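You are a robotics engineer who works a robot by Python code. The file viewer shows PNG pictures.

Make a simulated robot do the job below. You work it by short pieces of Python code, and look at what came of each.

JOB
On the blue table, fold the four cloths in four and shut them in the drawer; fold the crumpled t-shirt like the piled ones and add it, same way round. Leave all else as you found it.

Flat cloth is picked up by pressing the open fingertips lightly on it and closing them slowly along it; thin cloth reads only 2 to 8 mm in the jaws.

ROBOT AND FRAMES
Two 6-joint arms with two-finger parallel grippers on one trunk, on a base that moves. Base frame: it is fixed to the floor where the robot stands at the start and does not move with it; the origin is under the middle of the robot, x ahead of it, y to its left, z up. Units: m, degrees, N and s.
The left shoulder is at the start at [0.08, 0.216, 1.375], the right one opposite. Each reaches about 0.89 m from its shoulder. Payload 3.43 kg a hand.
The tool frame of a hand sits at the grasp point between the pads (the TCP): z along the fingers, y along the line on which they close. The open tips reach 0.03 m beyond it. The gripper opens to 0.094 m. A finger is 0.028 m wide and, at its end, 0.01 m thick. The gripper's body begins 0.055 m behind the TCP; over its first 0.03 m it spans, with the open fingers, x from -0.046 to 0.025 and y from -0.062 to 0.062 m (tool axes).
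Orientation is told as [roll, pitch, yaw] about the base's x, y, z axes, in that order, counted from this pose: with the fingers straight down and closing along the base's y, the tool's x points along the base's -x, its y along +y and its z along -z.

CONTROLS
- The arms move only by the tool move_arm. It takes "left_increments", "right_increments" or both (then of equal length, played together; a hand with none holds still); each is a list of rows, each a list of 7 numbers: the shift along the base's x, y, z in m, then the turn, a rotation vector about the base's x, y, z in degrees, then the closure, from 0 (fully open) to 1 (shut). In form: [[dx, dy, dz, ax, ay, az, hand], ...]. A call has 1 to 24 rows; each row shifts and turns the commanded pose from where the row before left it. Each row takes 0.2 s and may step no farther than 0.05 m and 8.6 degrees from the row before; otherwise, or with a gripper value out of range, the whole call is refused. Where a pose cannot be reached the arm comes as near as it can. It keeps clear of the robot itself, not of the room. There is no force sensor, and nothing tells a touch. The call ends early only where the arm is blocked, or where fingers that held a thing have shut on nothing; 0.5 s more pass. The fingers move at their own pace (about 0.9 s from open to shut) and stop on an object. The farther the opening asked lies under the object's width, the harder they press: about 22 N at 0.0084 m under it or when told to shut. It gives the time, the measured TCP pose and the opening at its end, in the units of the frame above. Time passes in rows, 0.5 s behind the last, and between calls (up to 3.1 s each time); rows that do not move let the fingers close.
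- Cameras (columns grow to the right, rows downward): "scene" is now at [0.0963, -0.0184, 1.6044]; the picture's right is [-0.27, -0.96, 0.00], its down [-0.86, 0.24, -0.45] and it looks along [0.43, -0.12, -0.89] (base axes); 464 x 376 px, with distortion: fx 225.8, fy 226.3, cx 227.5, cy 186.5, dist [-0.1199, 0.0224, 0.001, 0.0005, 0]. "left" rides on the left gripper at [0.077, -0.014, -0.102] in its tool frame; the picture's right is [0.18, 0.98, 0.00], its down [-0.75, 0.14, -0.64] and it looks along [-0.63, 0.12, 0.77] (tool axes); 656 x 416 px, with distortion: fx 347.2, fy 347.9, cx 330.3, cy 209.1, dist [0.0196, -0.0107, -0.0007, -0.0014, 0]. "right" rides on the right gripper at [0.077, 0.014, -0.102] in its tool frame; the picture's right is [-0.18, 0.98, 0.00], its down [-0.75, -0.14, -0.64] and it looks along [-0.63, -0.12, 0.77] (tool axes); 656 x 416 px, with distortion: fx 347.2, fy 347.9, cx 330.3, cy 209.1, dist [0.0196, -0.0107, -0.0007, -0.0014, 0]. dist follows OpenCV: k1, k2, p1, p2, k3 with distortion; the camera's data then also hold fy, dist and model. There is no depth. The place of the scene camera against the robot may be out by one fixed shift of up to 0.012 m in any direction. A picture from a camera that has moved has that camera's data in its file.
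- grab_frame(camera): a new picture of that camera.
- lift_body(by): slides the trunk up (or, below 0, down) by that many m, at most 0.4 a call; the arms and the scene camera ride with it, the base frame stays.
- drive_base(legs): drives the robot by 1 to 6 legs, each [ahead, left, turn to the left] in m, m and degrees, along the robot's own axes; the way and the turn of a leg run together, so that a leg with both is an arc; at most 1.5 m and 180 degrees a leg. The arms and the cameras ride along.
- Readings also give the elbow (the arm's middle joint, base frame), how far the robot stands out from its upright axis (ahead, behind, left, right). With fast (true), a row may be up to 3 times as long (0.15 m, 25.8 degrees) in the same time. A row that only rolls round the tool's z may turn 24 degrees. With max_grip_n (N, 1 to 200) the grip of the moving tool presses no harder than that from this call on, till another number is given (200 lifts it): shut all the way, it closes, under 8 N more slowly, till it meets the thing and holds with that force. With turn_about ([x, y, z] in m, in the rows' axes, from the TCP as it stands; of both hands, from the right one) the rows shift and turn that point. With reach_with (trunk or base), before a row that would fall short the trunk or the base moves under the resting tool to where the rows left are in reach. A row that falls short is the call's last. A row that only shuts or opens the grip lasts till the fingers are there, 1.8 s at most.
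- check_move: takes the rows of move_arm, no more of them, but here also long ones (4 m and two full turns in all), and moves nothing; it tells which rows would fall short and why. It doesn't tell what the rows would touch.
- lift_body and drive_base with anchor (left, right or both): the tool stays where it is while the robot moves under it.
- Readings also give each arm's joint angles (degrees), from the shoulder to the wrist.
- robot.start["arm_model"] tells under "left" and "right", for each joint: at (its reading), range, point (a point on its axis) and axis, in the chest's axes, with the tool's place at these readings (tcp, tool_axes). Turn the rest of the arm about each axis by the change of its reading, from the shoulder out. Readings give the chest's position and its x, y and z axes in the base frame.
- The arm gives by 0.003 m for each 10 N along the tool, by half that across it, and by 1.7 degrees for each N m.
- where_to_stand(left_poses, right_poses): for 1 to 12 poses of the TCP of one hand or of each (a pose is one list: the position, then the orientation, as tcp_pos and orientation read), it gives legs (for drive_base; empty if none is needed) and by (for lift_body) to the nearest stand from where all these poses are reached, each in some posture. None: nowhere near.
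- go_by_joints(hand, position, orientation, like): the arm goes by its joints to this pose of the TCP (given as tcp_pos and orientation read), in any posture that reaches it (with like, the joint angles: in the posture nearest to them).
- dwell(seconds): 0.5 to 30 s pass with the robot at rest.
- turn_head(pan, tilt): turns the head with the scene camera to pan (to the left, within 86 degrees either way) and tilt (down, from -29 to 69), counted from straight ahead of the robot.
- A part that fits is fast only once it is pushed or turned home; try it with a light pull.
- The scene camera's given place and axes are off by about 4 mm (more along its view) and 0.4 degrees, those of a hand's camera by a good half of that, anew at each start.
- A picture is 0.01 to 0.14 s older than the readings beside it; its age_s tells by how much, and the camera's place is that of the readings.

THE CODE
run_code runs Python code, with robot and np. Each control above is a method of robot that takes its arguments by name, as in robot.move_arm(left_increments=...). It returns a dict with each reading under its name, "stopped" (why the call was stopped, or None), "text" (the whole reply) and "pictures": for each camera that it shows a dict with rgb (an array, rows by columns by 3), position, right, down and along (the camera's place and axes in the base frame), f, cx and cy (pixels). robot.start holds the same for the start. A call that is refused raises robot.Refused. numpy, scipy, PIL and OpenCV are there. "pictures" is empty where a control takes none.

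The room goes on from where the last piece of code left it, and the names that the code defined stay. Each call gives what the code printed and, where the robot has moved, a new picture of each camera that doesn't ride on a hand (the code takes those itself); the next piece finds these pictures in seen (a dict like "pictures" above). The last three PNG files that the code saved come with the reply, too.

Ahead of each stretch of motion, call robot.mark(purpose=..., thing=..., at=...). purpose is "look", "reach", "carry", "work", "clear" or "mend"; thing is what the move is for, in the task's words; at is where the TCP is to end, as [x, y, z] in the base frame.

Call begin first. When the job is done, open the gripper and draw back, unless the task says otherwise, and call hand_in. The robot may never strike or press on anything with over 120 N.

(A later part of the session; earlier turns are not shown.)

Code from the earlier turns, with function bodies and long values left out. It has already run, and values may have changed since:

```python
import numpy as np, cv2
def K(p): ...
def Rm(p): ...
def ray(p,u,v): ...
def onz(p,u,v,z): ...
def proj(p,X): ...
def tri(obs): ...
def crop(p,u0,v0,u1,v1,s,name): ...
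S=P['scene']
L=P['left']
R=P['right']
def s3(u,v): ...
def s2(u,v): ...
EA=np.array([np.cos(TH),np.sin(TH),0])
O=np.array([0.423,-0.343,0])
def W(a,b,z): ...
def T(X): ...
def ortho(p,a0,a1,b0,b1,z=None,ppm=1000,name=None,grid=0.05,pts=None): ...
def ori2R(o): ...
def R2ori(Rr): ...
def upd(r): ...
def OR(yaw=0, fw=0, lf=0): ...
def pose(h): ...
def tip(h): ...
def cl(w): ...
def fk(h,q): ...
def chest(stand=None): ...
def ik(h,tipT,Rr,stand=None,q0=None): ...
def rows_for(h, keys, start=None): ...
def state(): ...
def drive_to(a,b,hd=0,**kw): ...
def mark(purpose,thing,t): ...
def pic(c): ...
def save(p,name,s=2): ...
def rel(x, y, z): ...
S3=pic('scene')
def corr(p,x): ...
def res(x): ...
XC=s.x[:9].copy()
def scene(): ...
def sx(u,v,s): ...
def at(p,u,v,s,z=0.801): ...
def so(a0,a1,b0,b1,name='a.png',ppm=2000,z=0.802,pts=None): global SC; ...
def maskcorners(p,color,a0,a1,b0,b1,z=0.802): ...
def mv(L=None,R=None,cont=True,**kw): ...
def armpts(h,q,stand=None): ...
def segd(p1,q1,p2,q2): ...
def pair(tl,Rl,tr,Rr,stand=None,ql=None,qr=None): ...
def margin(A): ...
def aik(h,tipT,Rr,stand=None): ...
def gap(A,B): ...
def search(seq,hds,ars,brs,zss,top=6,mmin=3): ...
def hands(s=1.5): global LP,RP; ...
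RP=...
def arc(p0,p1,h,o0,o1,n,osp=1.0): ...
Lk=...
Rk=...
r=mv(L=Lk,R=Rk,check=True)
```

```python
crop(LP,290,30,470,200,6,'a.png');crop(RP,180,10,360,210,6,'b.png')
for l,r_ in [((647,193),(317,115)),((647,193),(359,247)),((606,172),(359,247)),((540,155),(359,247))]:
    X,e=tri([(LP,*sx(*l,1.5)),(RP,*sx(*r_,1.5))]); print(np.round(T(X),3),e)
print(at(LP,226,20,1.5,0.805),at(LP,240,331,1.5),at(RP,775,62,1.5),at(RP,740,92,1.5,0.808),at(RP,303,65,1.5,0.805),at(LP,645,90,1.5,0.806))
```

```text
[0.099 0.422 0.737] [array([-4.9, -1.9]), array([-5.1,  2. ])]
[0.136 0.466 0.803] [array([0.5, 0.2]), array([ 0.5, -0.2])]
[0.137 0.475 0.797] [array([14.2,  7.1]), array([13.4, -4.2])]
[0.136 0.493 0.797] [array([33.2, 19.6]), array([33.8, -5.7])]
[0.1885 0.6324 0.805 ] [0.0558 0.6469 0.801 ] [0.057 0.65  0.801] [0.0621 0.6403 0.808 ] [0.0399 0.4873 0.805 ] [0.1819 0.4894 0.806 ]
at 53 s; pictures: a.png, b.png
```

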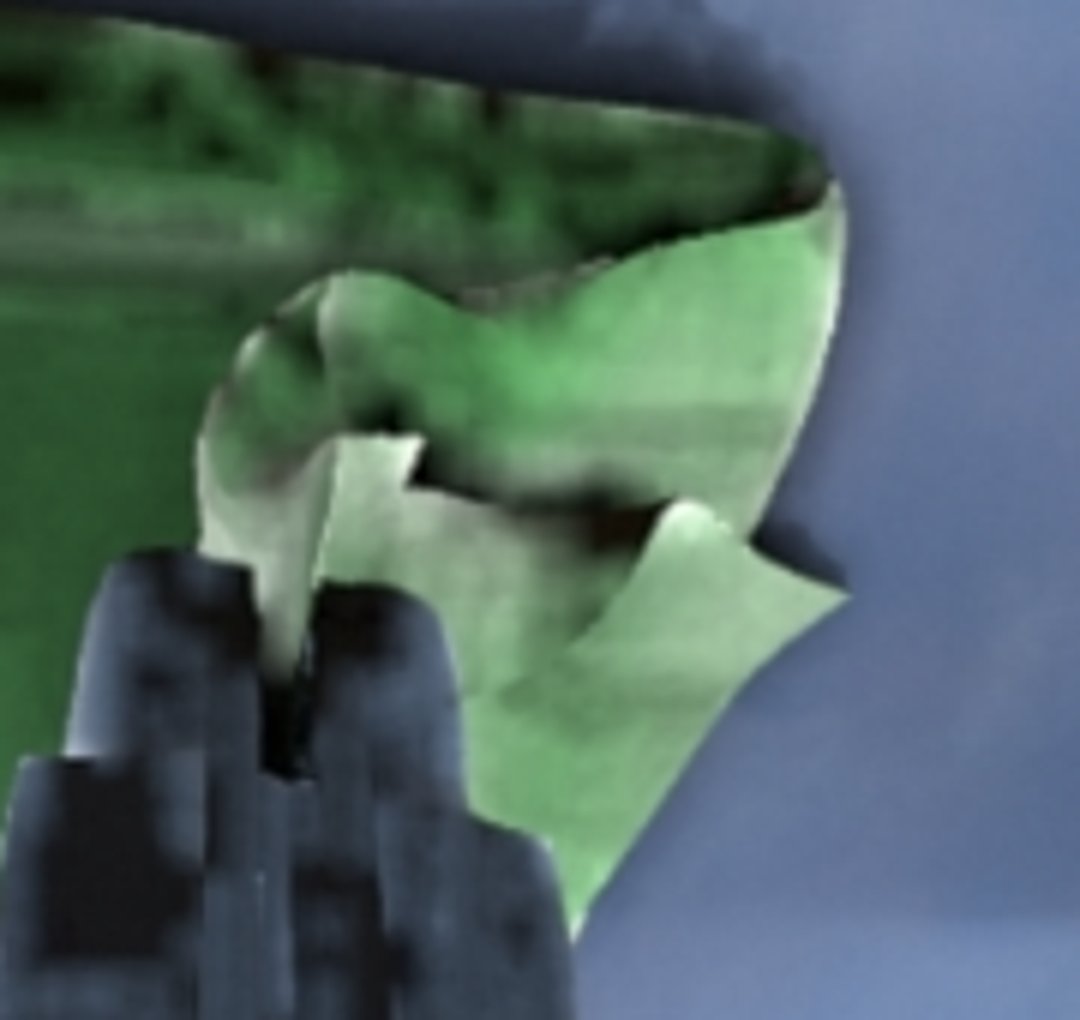

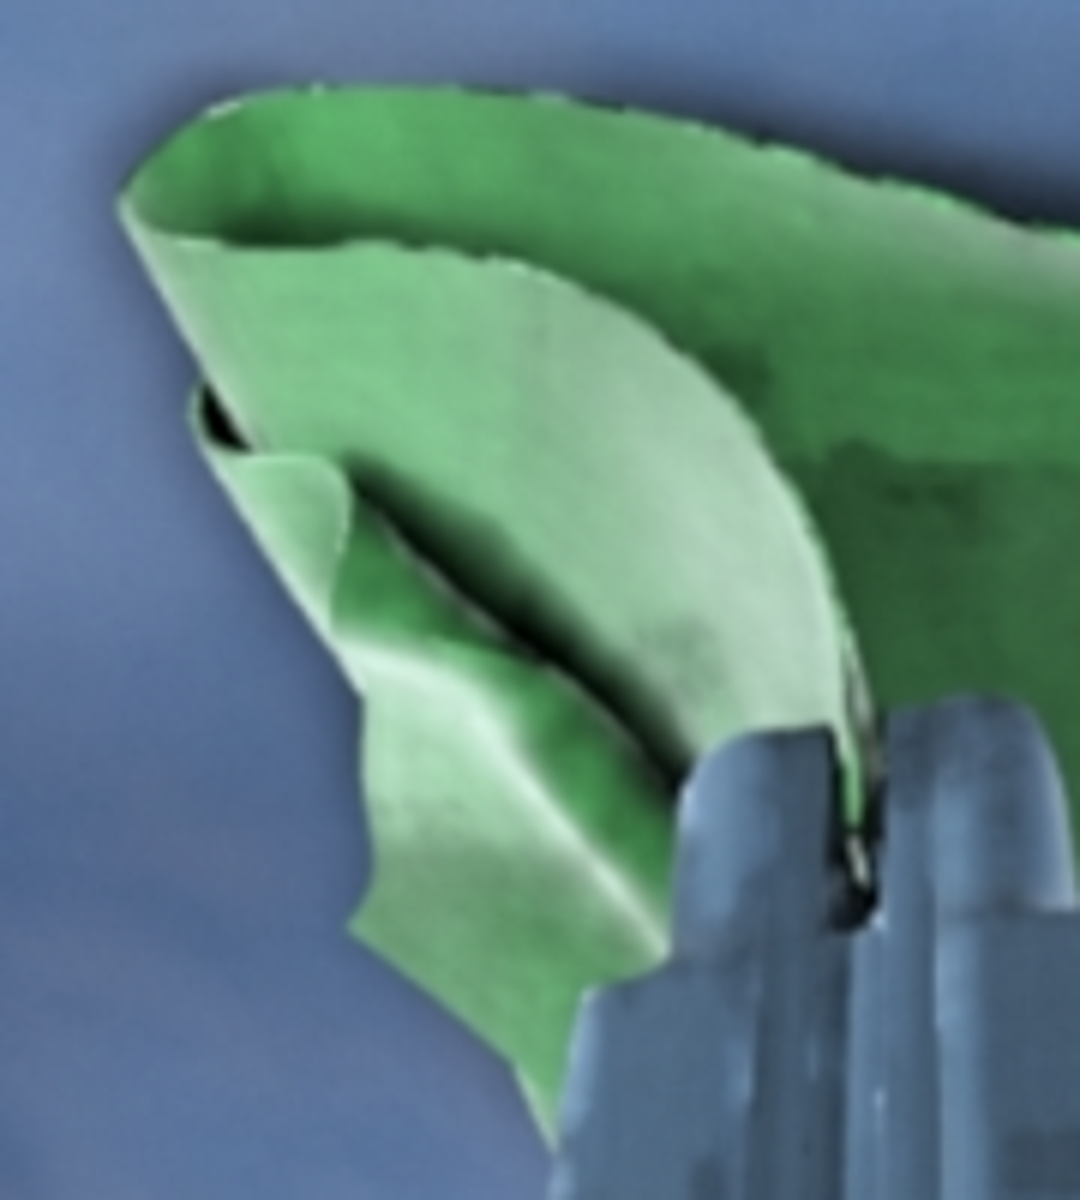

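```python
Lk=[(2,(0.170,0.590,0.845),OR(-180,-4,-28),None),(2,(0.175,0.608,0.820),OR(-180,-4,-40),None),(3,(0.175,0.612,0.824),None,cl(0.02)),(1,(0.175,0.62,0.824),None,None),(2,(0.175,0.652,0.830),None,None),(3,(0.24,0.66,0.89),OR(-170,-4,-30),None)]
Rk=[(2,(0.070,0.603,0.845),OR(0,12,-28),None),(2,(0.074,0.621,0.820),OR(0,12,-40),None),(3,(0.074,0.625,0.824),None,cl(0.02)),(1,(0.074,0.633,0.824),None,None),(2,(0.074,0.662,0.830),None,None),(3,(0.05,0.62,0.89),OR(0,12,-25),None)]
r=mv(L=Lk,R=Rk,check=True)
if 'every row' in r['text']:
    mv(L=Lk,R=Rk); hands(); so(-0.05,0.3,0.35,0.72,'c.png')
```

```text
13 rows: every row is in reach
left tip [0.2406 0.6592 0.8893] open 0.0199 q [0.5, 3.4, 0.0, 107.3, 21.8, -89.3, -116.6] err mm [ 0.5 -0.8 -0.7]
right tip [0.0496 0.6192 0.8902] open 0.0199 q [-38.8, -3.6, 0.0, 116.1, -21.7, -94.4, -16.5] err mm [-0.5 -0.8  0.1]
robot [-0.2    0.98   1.374] hd -50.2 t 56.7
at 57 s; pictures: scene, a.png, b.png, c.png
```

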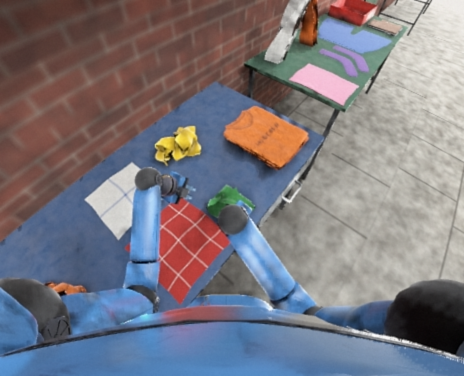

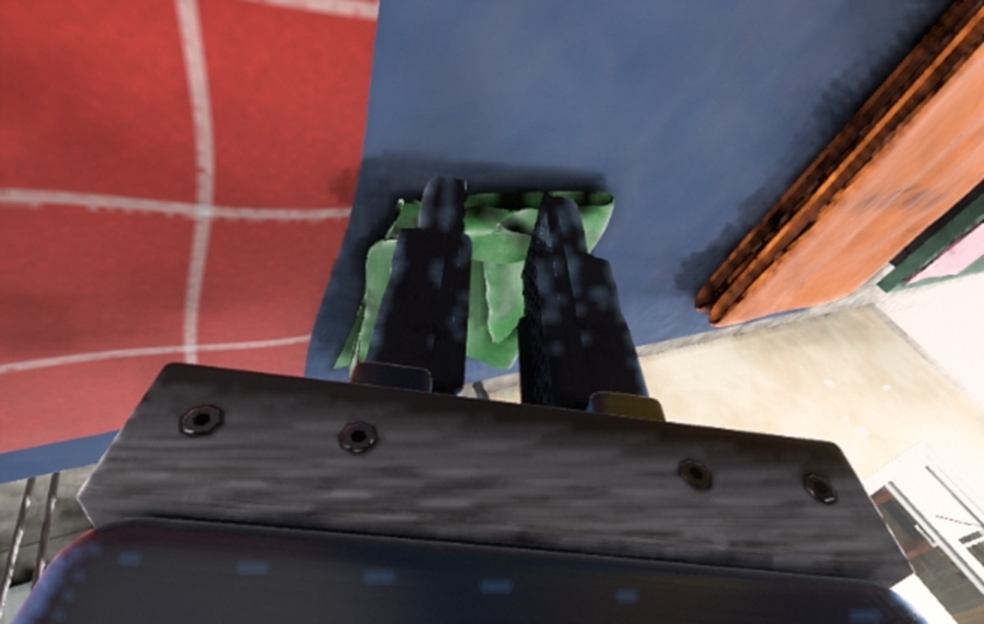

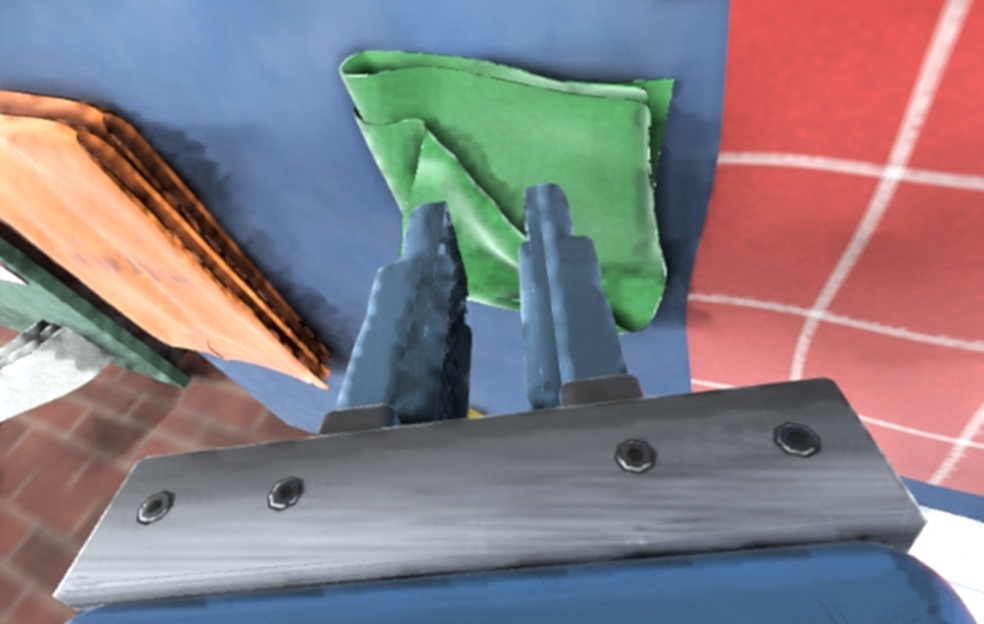

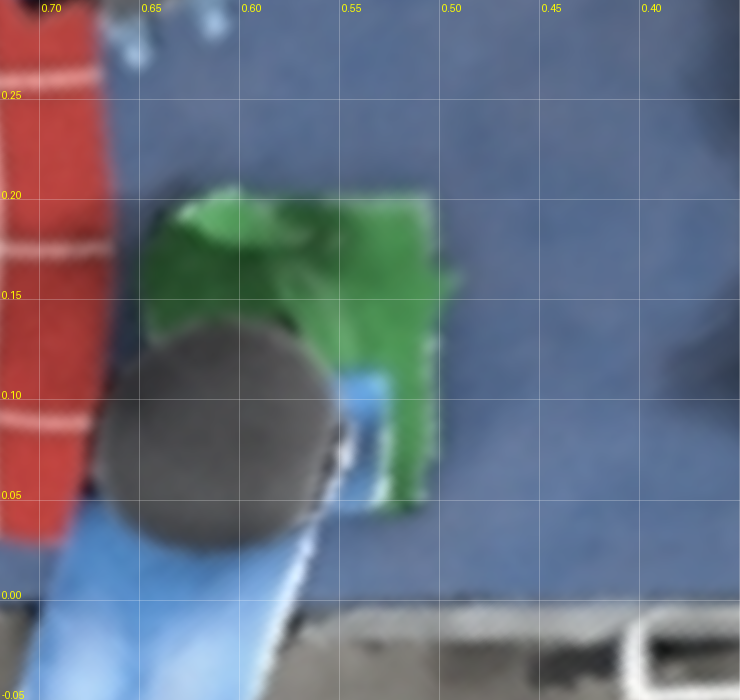

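```python
mark('mend','green cloth',(0.155,0.50,0.805))
mv(R=[(4,(0.13,0.52,0.865),OR(12,4,-8),cl(0.034)),(2,(0.152,0.497,0.84),OR(15,0,0),None)])
RP0=RP; hands(); so(-0.05,0.3,0.35,0.72,'c.png')
```

```text
left tip [0.2395 0.6589 0.8895] open 0.0199 q [0.4, 3.3, 0.0, 107.4, 21.8, -89.3, -116.5] err mm [-0.7 -1.1 -0.5]
right tip [0.1517 0.4952 0.8392] open 0.0339 q [-18.6, 32.8, 0.0, 61.1, 0.2, -94.0, -46.5] err mm [-0.3 -1.9 -0.8]
robot [-0.2    0.98   1.374] hd -50.2 t 58.4
at 58 s; pictures: scene, a.png, b.png, c.png
```

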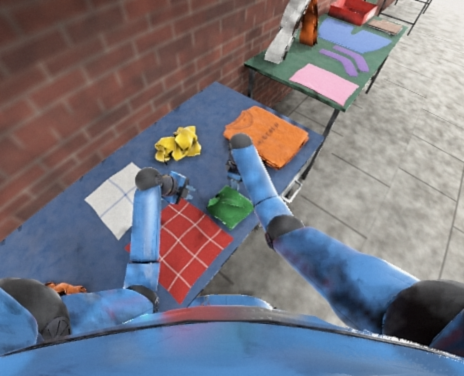

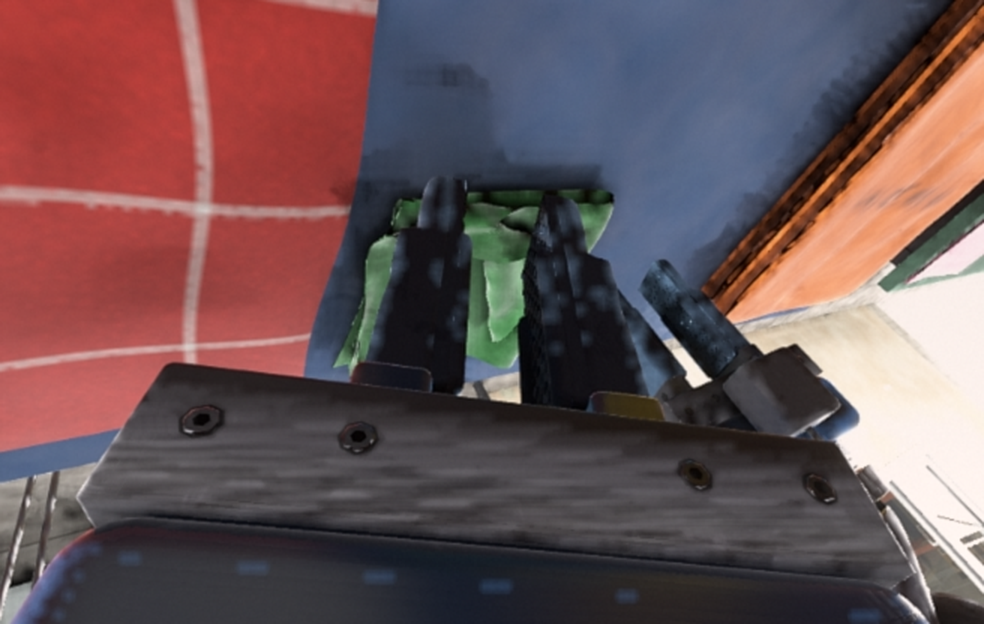

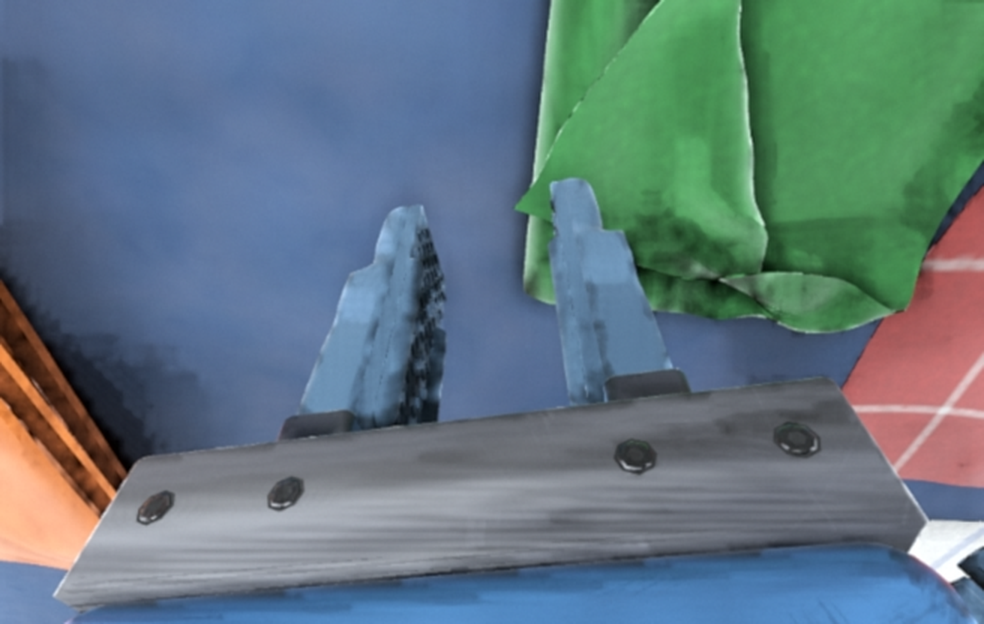

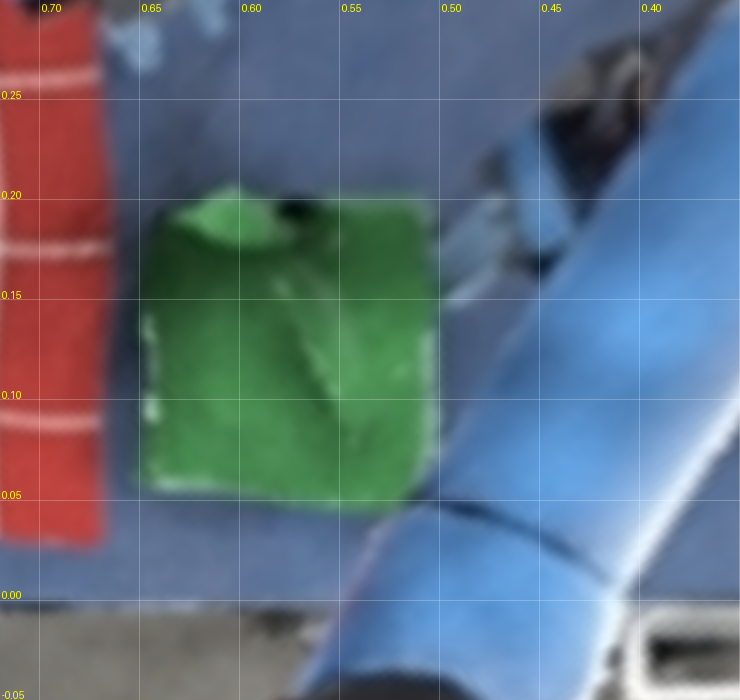

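```python
for n,uv in dict(corner=(516,208),e1=(580,102),e2=(660,2),e3=(640,268),e4=(720,279),ridge1=(765,250),ridge2=(742,10),foldfar=(525,290),foldnear=(551,5)).items():
    print(n,at(RP,*uv,1.5,0.807),at(RP,*uv,1.5,0.814))
ortho(RP,0.05,0.25,0.45,0.68,z=0.81,ppm=4000,name='a.png',grid=0.02)
ortho(RP0,0.02,0.22,0.45,0.68,z=0.81,ppm=4000,name='b.png',grid=0.02)
```

```text
corner [0.1628 0.5039 0.807 ] [0.159  0.5032 0.814 ]
e1 [0.1253 0.5199 0.807 ] [0.1231 0.5186 0.814 ]
e2 [0.0974 0.5371 0.807 ] [0.0964 0.5351 0.814 ]
e3 [0.185  0.5542 0.807 ] [0.1803 0.5514 0.814 ]
e4 [0.188  0.5868 0.807 ] [0.1832 0.5827 0.814 ]
ridge1 [0.1737 0.599  0.807 ] [0.1694 0.5943 0.814 ]
ridge2 [0.0977 0.5603 0.807 ] [0.0966 0.5573 0.814 ]
foldfar [0.1988 0.5111 0.807 ] [0.1934 0.5101 0.814 ]
foldnear [0.1003 0.5073 0.807 ] [0.0992 0.5065 0.814 ]
at 58 s; pictures: a.png, b.png
```

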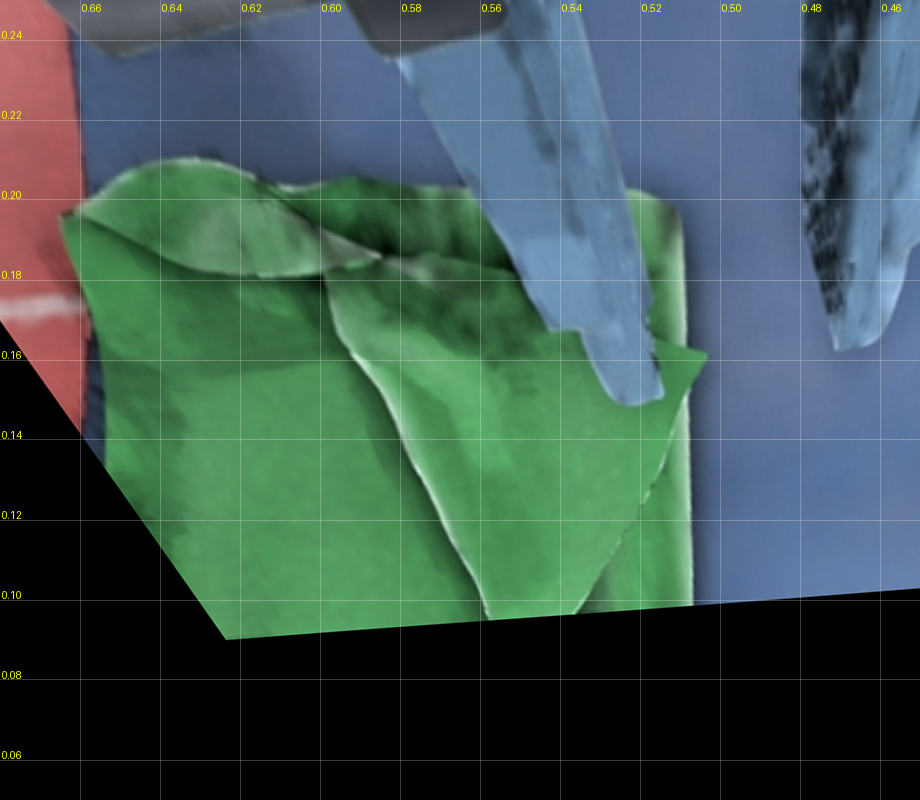

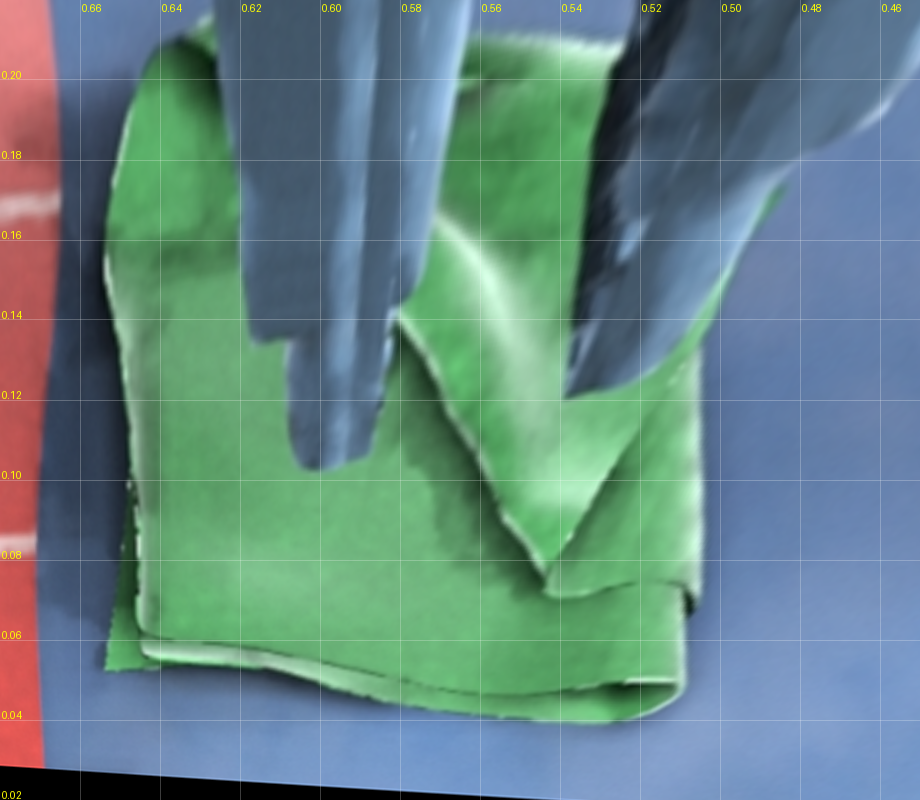

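```python
crop(RP0,240,110,300,190,12,'a.png')
def tt(*o):
    X,e=tri([(p,*sx(u,v,s)) for p,u,v,s in o]); print(np.round(T(X),4),e); return T(X)
for uv in [(402,252),(402,258),(402,245)]: tt((RP,516,208,1.5),(RP0,*uv,1.5))
tt((RP,525,290,1.5),(LP,613,200,1.5))
```

```text
[0.1545 0.5024 0.8217] [array([-0.3, -0.6]), array([0.2, 0.3])]
[0.1547 0.503  0.8244] [array([1.1, 2.5]), array([-0.7, -1.3])]
[0.1543 0.5018 0.8186] [array([-1.7, -4.3]), array([1.1, 2.2])]
[0.1941 0.5116 0.811 ] [array([ 2.1, -2.2]), array([ 2. , -0.5])]
at 58 s; pictures: a.png
```

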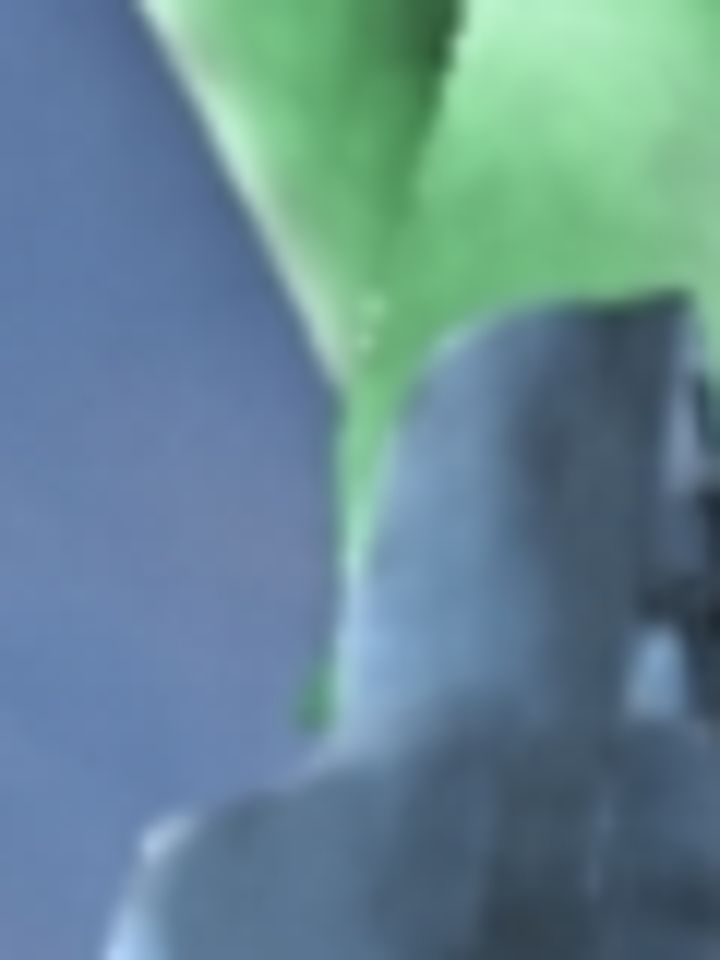

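```python
mv(R=[(2,(0.148,0.518,0.835),OR(20,0,0),cl(0.042)),(3,(0.148,0.518,0.811),None,None)],quiet=True)
RP=pic('right');save(RP,'a.png',1.5)
mv(R=[(6,(0.143,0.532,0.811),None,1.0),(1,None,None,1.0),(2,(0.135,0.54,0.835),None,None)])
RP=pic('right');save(RP,'b.png',1.5)
```

```text
left tip [0.2394 0.6592 0.8897] open 0.0199 q [0.4, 3.3, 0.0, 107.4, 21.8, -89.4, -116.5] err mm [-0.7 -0.8 -0.3]
right tip [0.134  0.5394 0.8348] open 0.0028 q [-21.8, 25.5, 0.0, 72.3, 0.1, -97.8, -48.2] err mm [-1.1 -0.6 -0.2]
robot [-0.2    0.98   1.374] hd -50.2 t 61.8
at 62 s; pictures: scene, a.png, b.png
```

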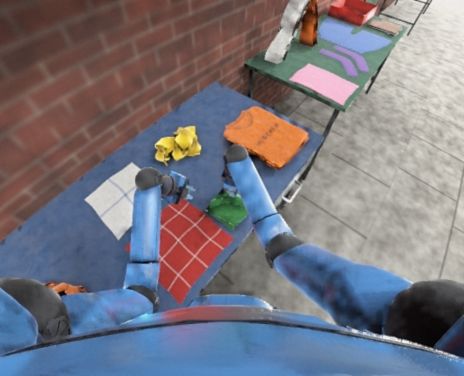

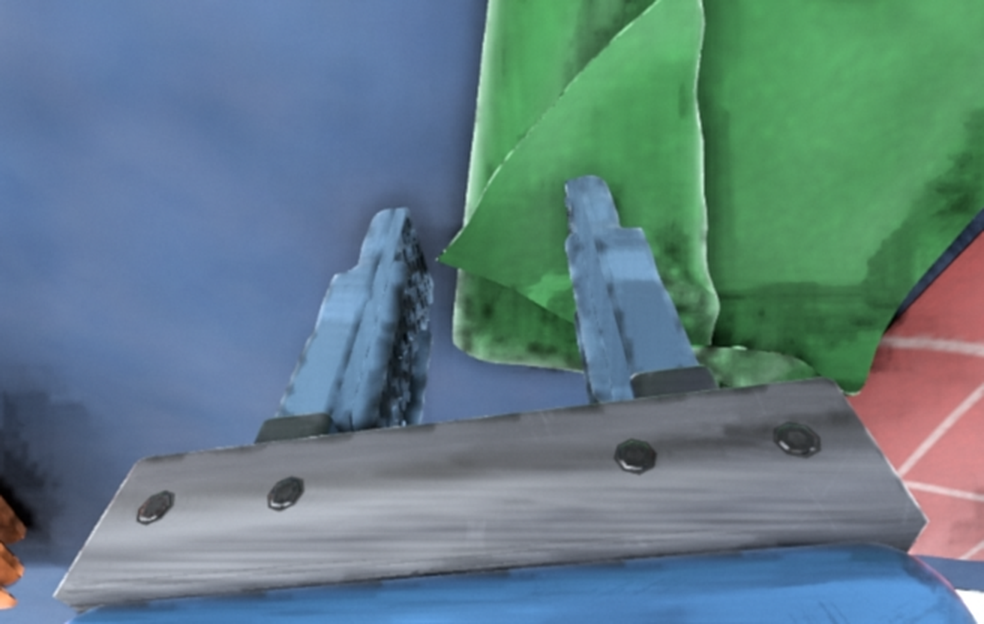

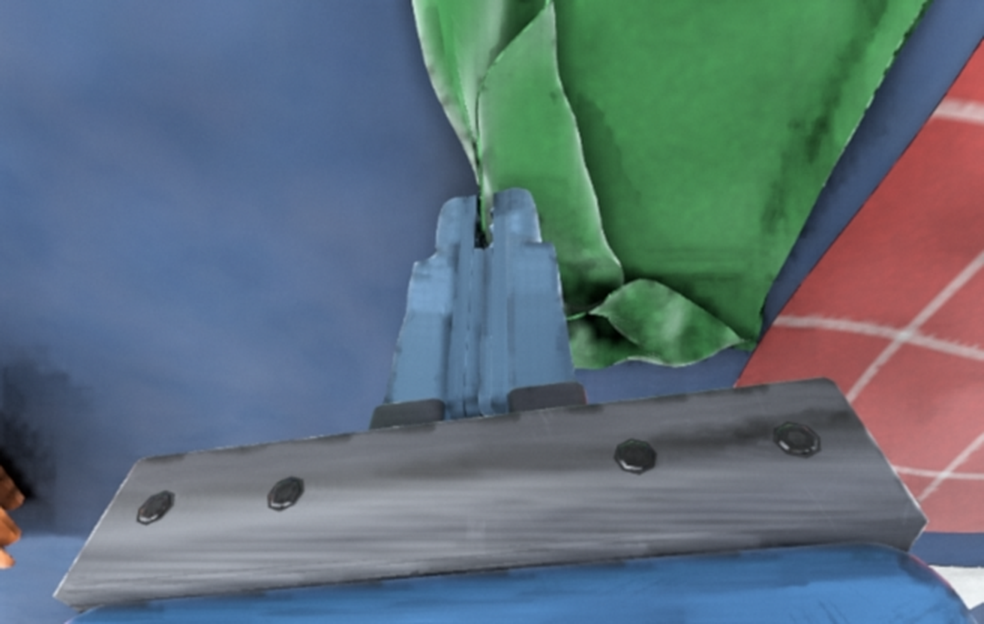

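```python
hands(); crop(LP,200,90,460,270,5,'a.png'); crop(RP,260,0,440,180,5,'b.png'); so(-0.02,0.25,0.42,0.70,'c.png',ppm=3000)
```

```text
at 62 s; pictures: a.png, b.png, c.png
```

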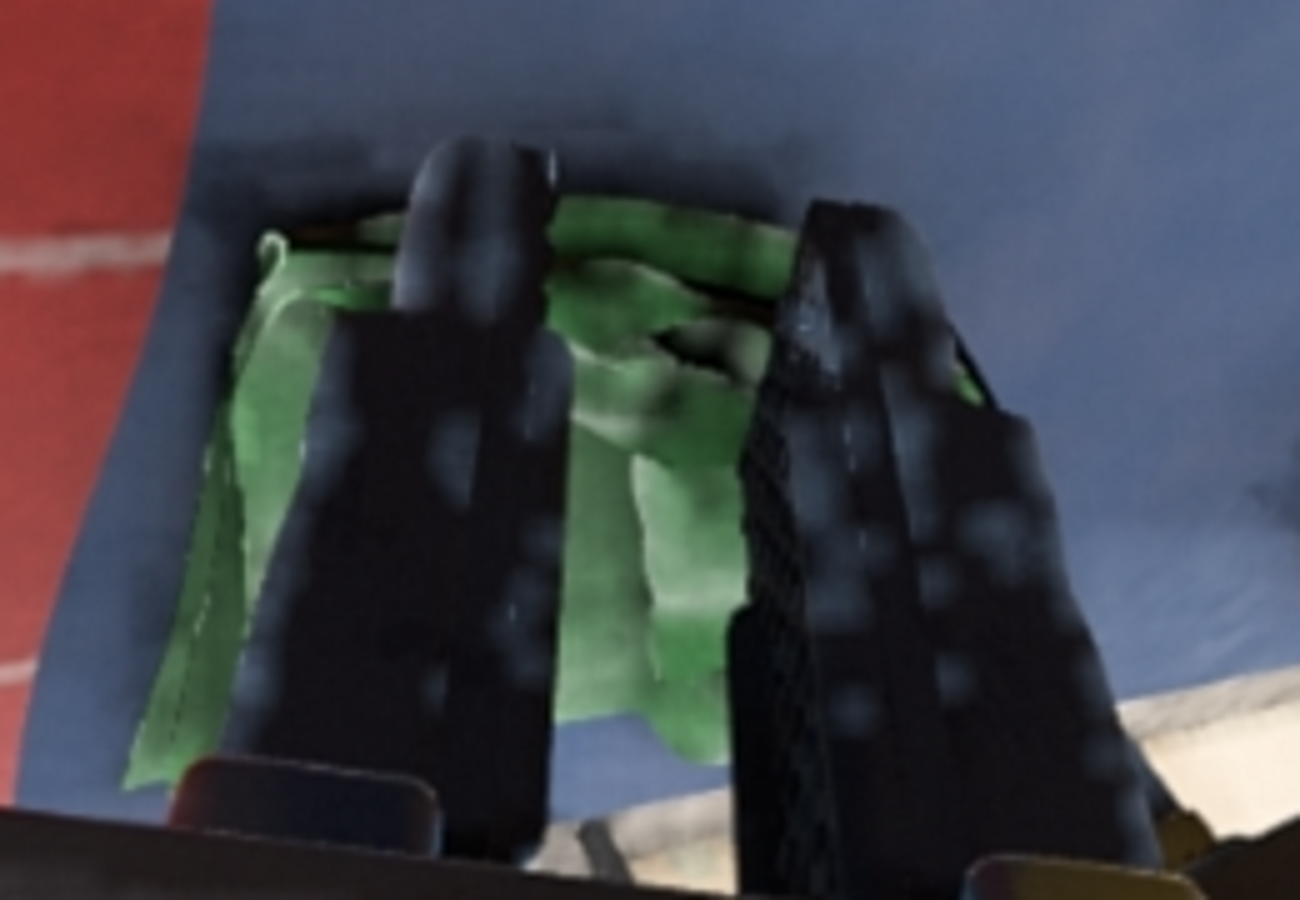

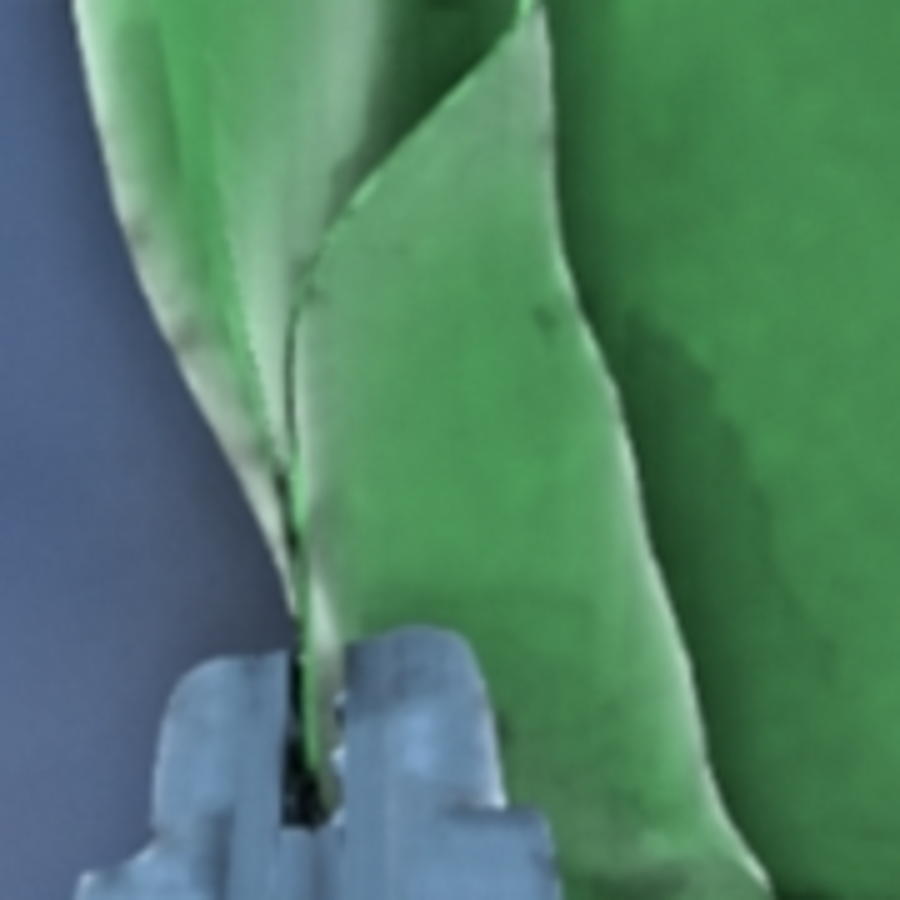

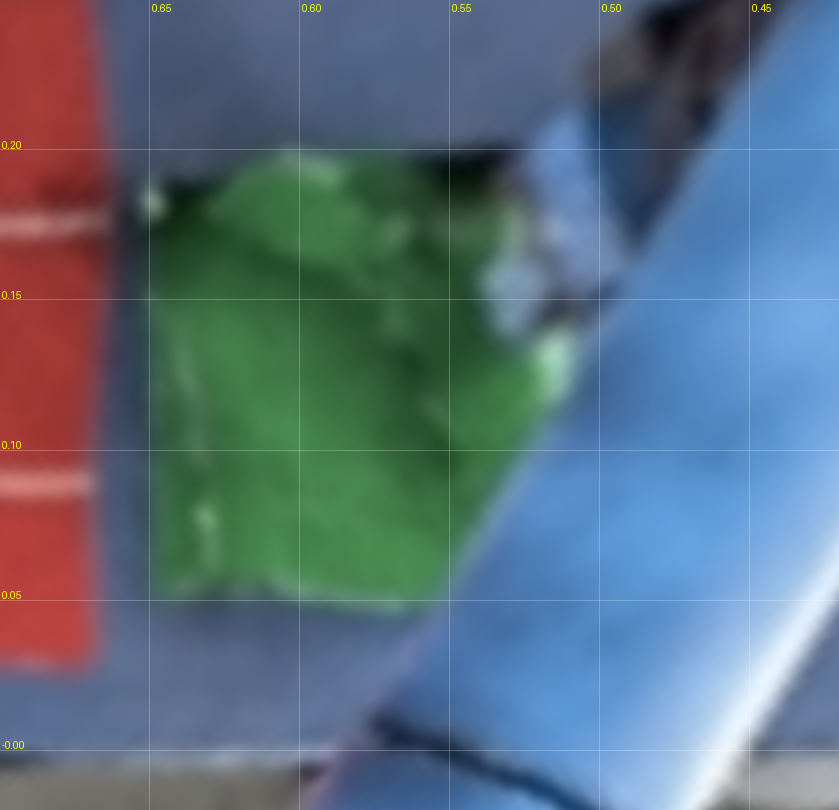

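```python
mv(R=[(2,(0.143,0.526,0.816),None,None),(3,(0.146,0.517,0.819),None,cl(0.03)),(2,(0.146,0.517,0.823),None,None)])
RP=pic('right');save(RP,'a.png',1.5);crop(RP,240,60,440,260,5,'b.png')
```

```text
left tip [0.2397 0.6588 0.8895] open 0.0199 q [0.4, 3.3, 0.0, 107.4, 21.8, -89.3, -116.5] err mm [-0.4 -1.2 -0.5]
right tip [0.1459 0.5159 0.8224] open 0.0301 q [-20.2, 29.7, 0.0, 63.2, 0.1, -93.1, -49.8] err mm [-0.  -1.2 -0.6]
robot [-0.2    0.98   1.374] hd -50.2 t 63.7
at 64 s; pictures: scene, a.png, b.png
```

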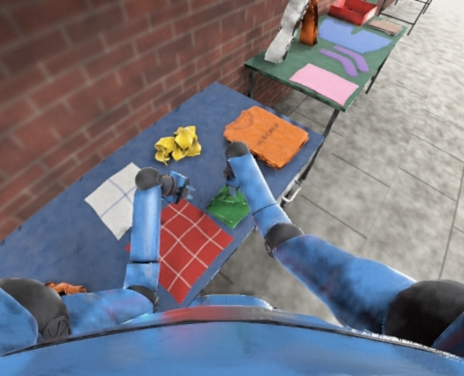

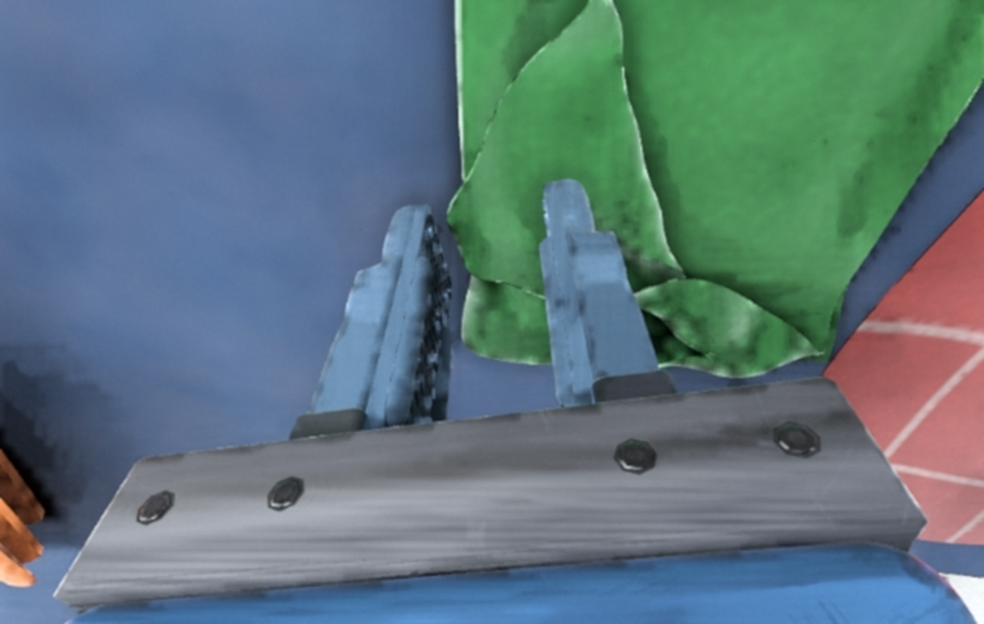

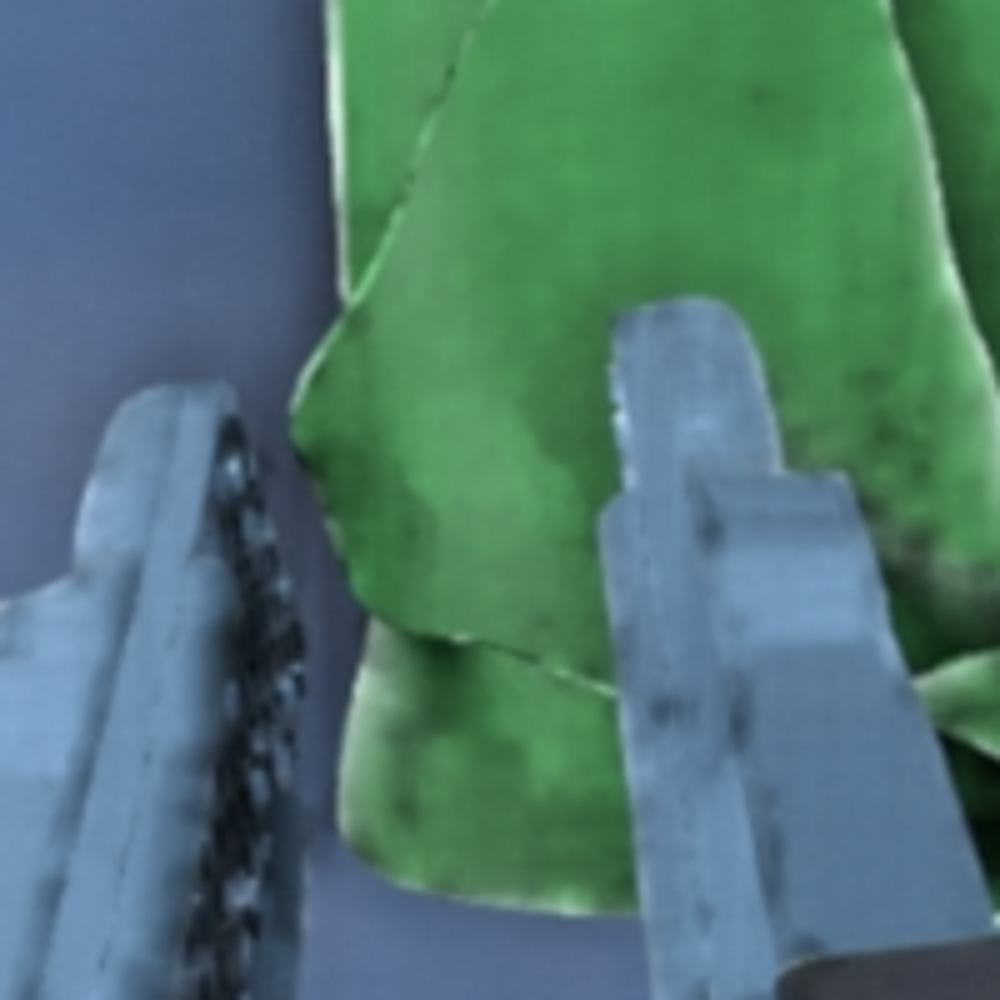

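```python
mv(R=[(1,(0.146,0.517,0.8185),None,None),(5,(0.143,0.527,0.8185),None,1.0),(1,None,None,1.0),(2,(0.132,0.545,0.84),None,None)])
RP=pic('right');save(RP,'a.png',1.5)
```

```text
left tip [0.2395 0.659  0.8896] open 0.0199 q [0.4, 3.3, 0.0, 107.4, 21.8, -89.4, -116.5] err mm [-0.6 -1.  -0.4]
right tip [0.131  0.5447 0.8392] open 0.0024 q [-22.2, 24.7, 0.0, 74.4, 0.1, -99.2, -47.9] err mm [-1.  -0.4 -0.8]
robot [-0.2    0.98   1.374] hd -50.2 t 66.0
at 66 s; pictures: scene, a.png
```

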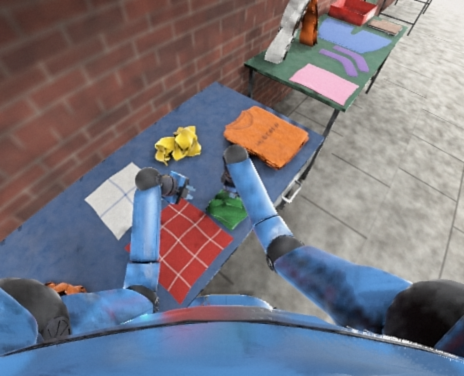

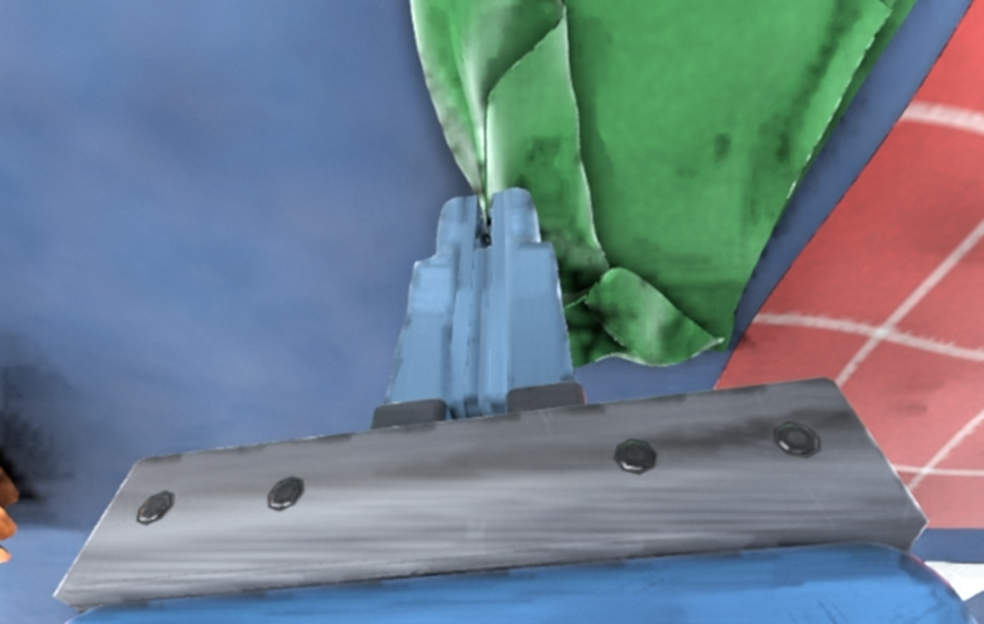

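```python
mark('clear','green cloth',(0.08,0.47,0.90))
mv(R=[(2,(0.145,0.516,0.817),None,None),(3,(0.147,0.510,0.820),None,cl(0.03)),(1,(0.147,0.510,0.826),None,None),(3,(0.11,0.49,0.885),OR(10,5,0),None)])
RP=pic('right');save(RP,'a.png',1.5)
def ona(p,u,v,a):
    d=ray(p,u,v);o=p['position'];t=(a-(o-O)@EA)/(d@EA);return np.round(T(o+t*d),4)
for a in(-0.002,0.003):
    print(ona(L,*s2(328,116),a),ona(R,*s2(1130,143),a),'top',ona(L,*s2(730,380),a),'bot',ona(L,*s2(712,238),a),ona(R,*s2(688,81),a),ona(R,*s2(690,183),a))
print('edge',at(R,455,205,2,0.8),at(R,1300,258,2,0.8),at(L,100,190,2,0.8),at(L,850,462,2,0.8))
print('bar',at(R,1300,50,2,0.703),at(R,1200,42,2,0.703),at(L,300,2,2,0.703))
Sc=corr(S,XC);print(at(Sc,640,616,3,0.703),at(corr(S3,XC),845,820,3,0.703))
```

```text
left tip [0.2397 0.6588 0.8895] open 0.0199 q [0.4, 3.3, 0.0, 107.4, 21.8, -89.4, -116.5] err mm [-0.4 -1.2 -0.5]
right tip [0.1089 0.4888 0.8837] open 0.0297 q [-14.1, 24.2, 0.0, 83.0, 3.2, -103.1, -45.3] err mm [-1.2 -1.3 -1.3]
robot [-0.2    0.98   1.374] hd -50.2 t 68.3
[-0.002   0.3442  0.7032] [-0.002   0.216   0.7161] top [-0.002   0.5244  0.7755] bot [-0.002   0.5244  0.6484] [-0.002   0.038   0.6805] [-0.002   0.0349  0.7946]
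[0.003  0.3412 0.6925] [0.003  0.2283 0.6981] top [0.003  0.528  0.7675] bot [0.003  0.5279 0.6358] [0.003  0.0391 0.6604] [0.003  0.0359 0.7816]
edge [ 0.0085 -0.0354  0.8   ] [0.0047 0.2308 0.8   ] [0.0027 0.3153 0.8   ] [-0.0027  0.5762  0.8   ]
bar [-0.0377  0.2731  0.703 ] [-0.0371  0.2324  0.703 ] [-0.0388  0.3288  0.703 ]
[-0.0382  0.2837  0.703 ] [-0.0407  0.2854  0.703 ]
at 68 s; pictures: scene, a.png
```

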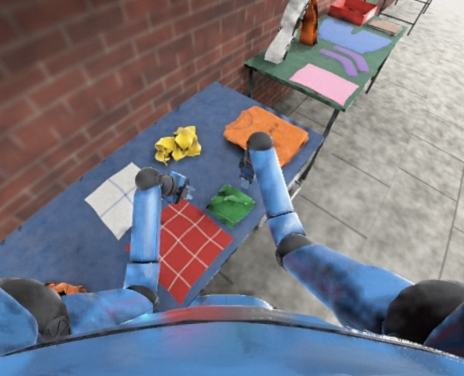

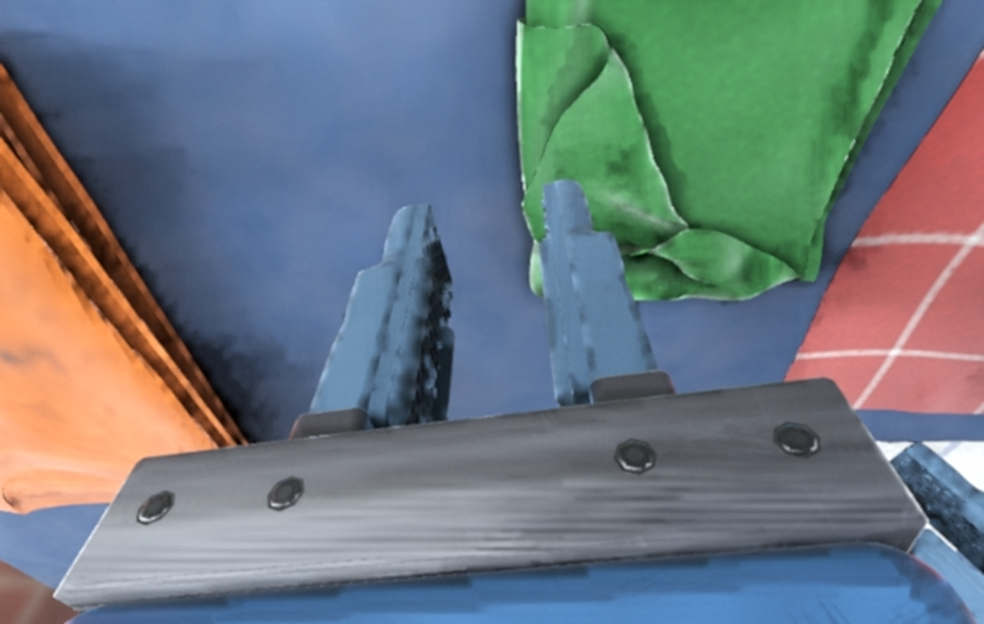

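```python
crop(RP,320,0,560,220,5,'a.png'); so(-0.02,0.25,0.42,0.70,'c.png',ppm=3000); LP=pic('left'); crop(LP,200,90,460,270,5,'b.png')
```

```text
at 68 s; pictures: a.png, c.png, b.png
```

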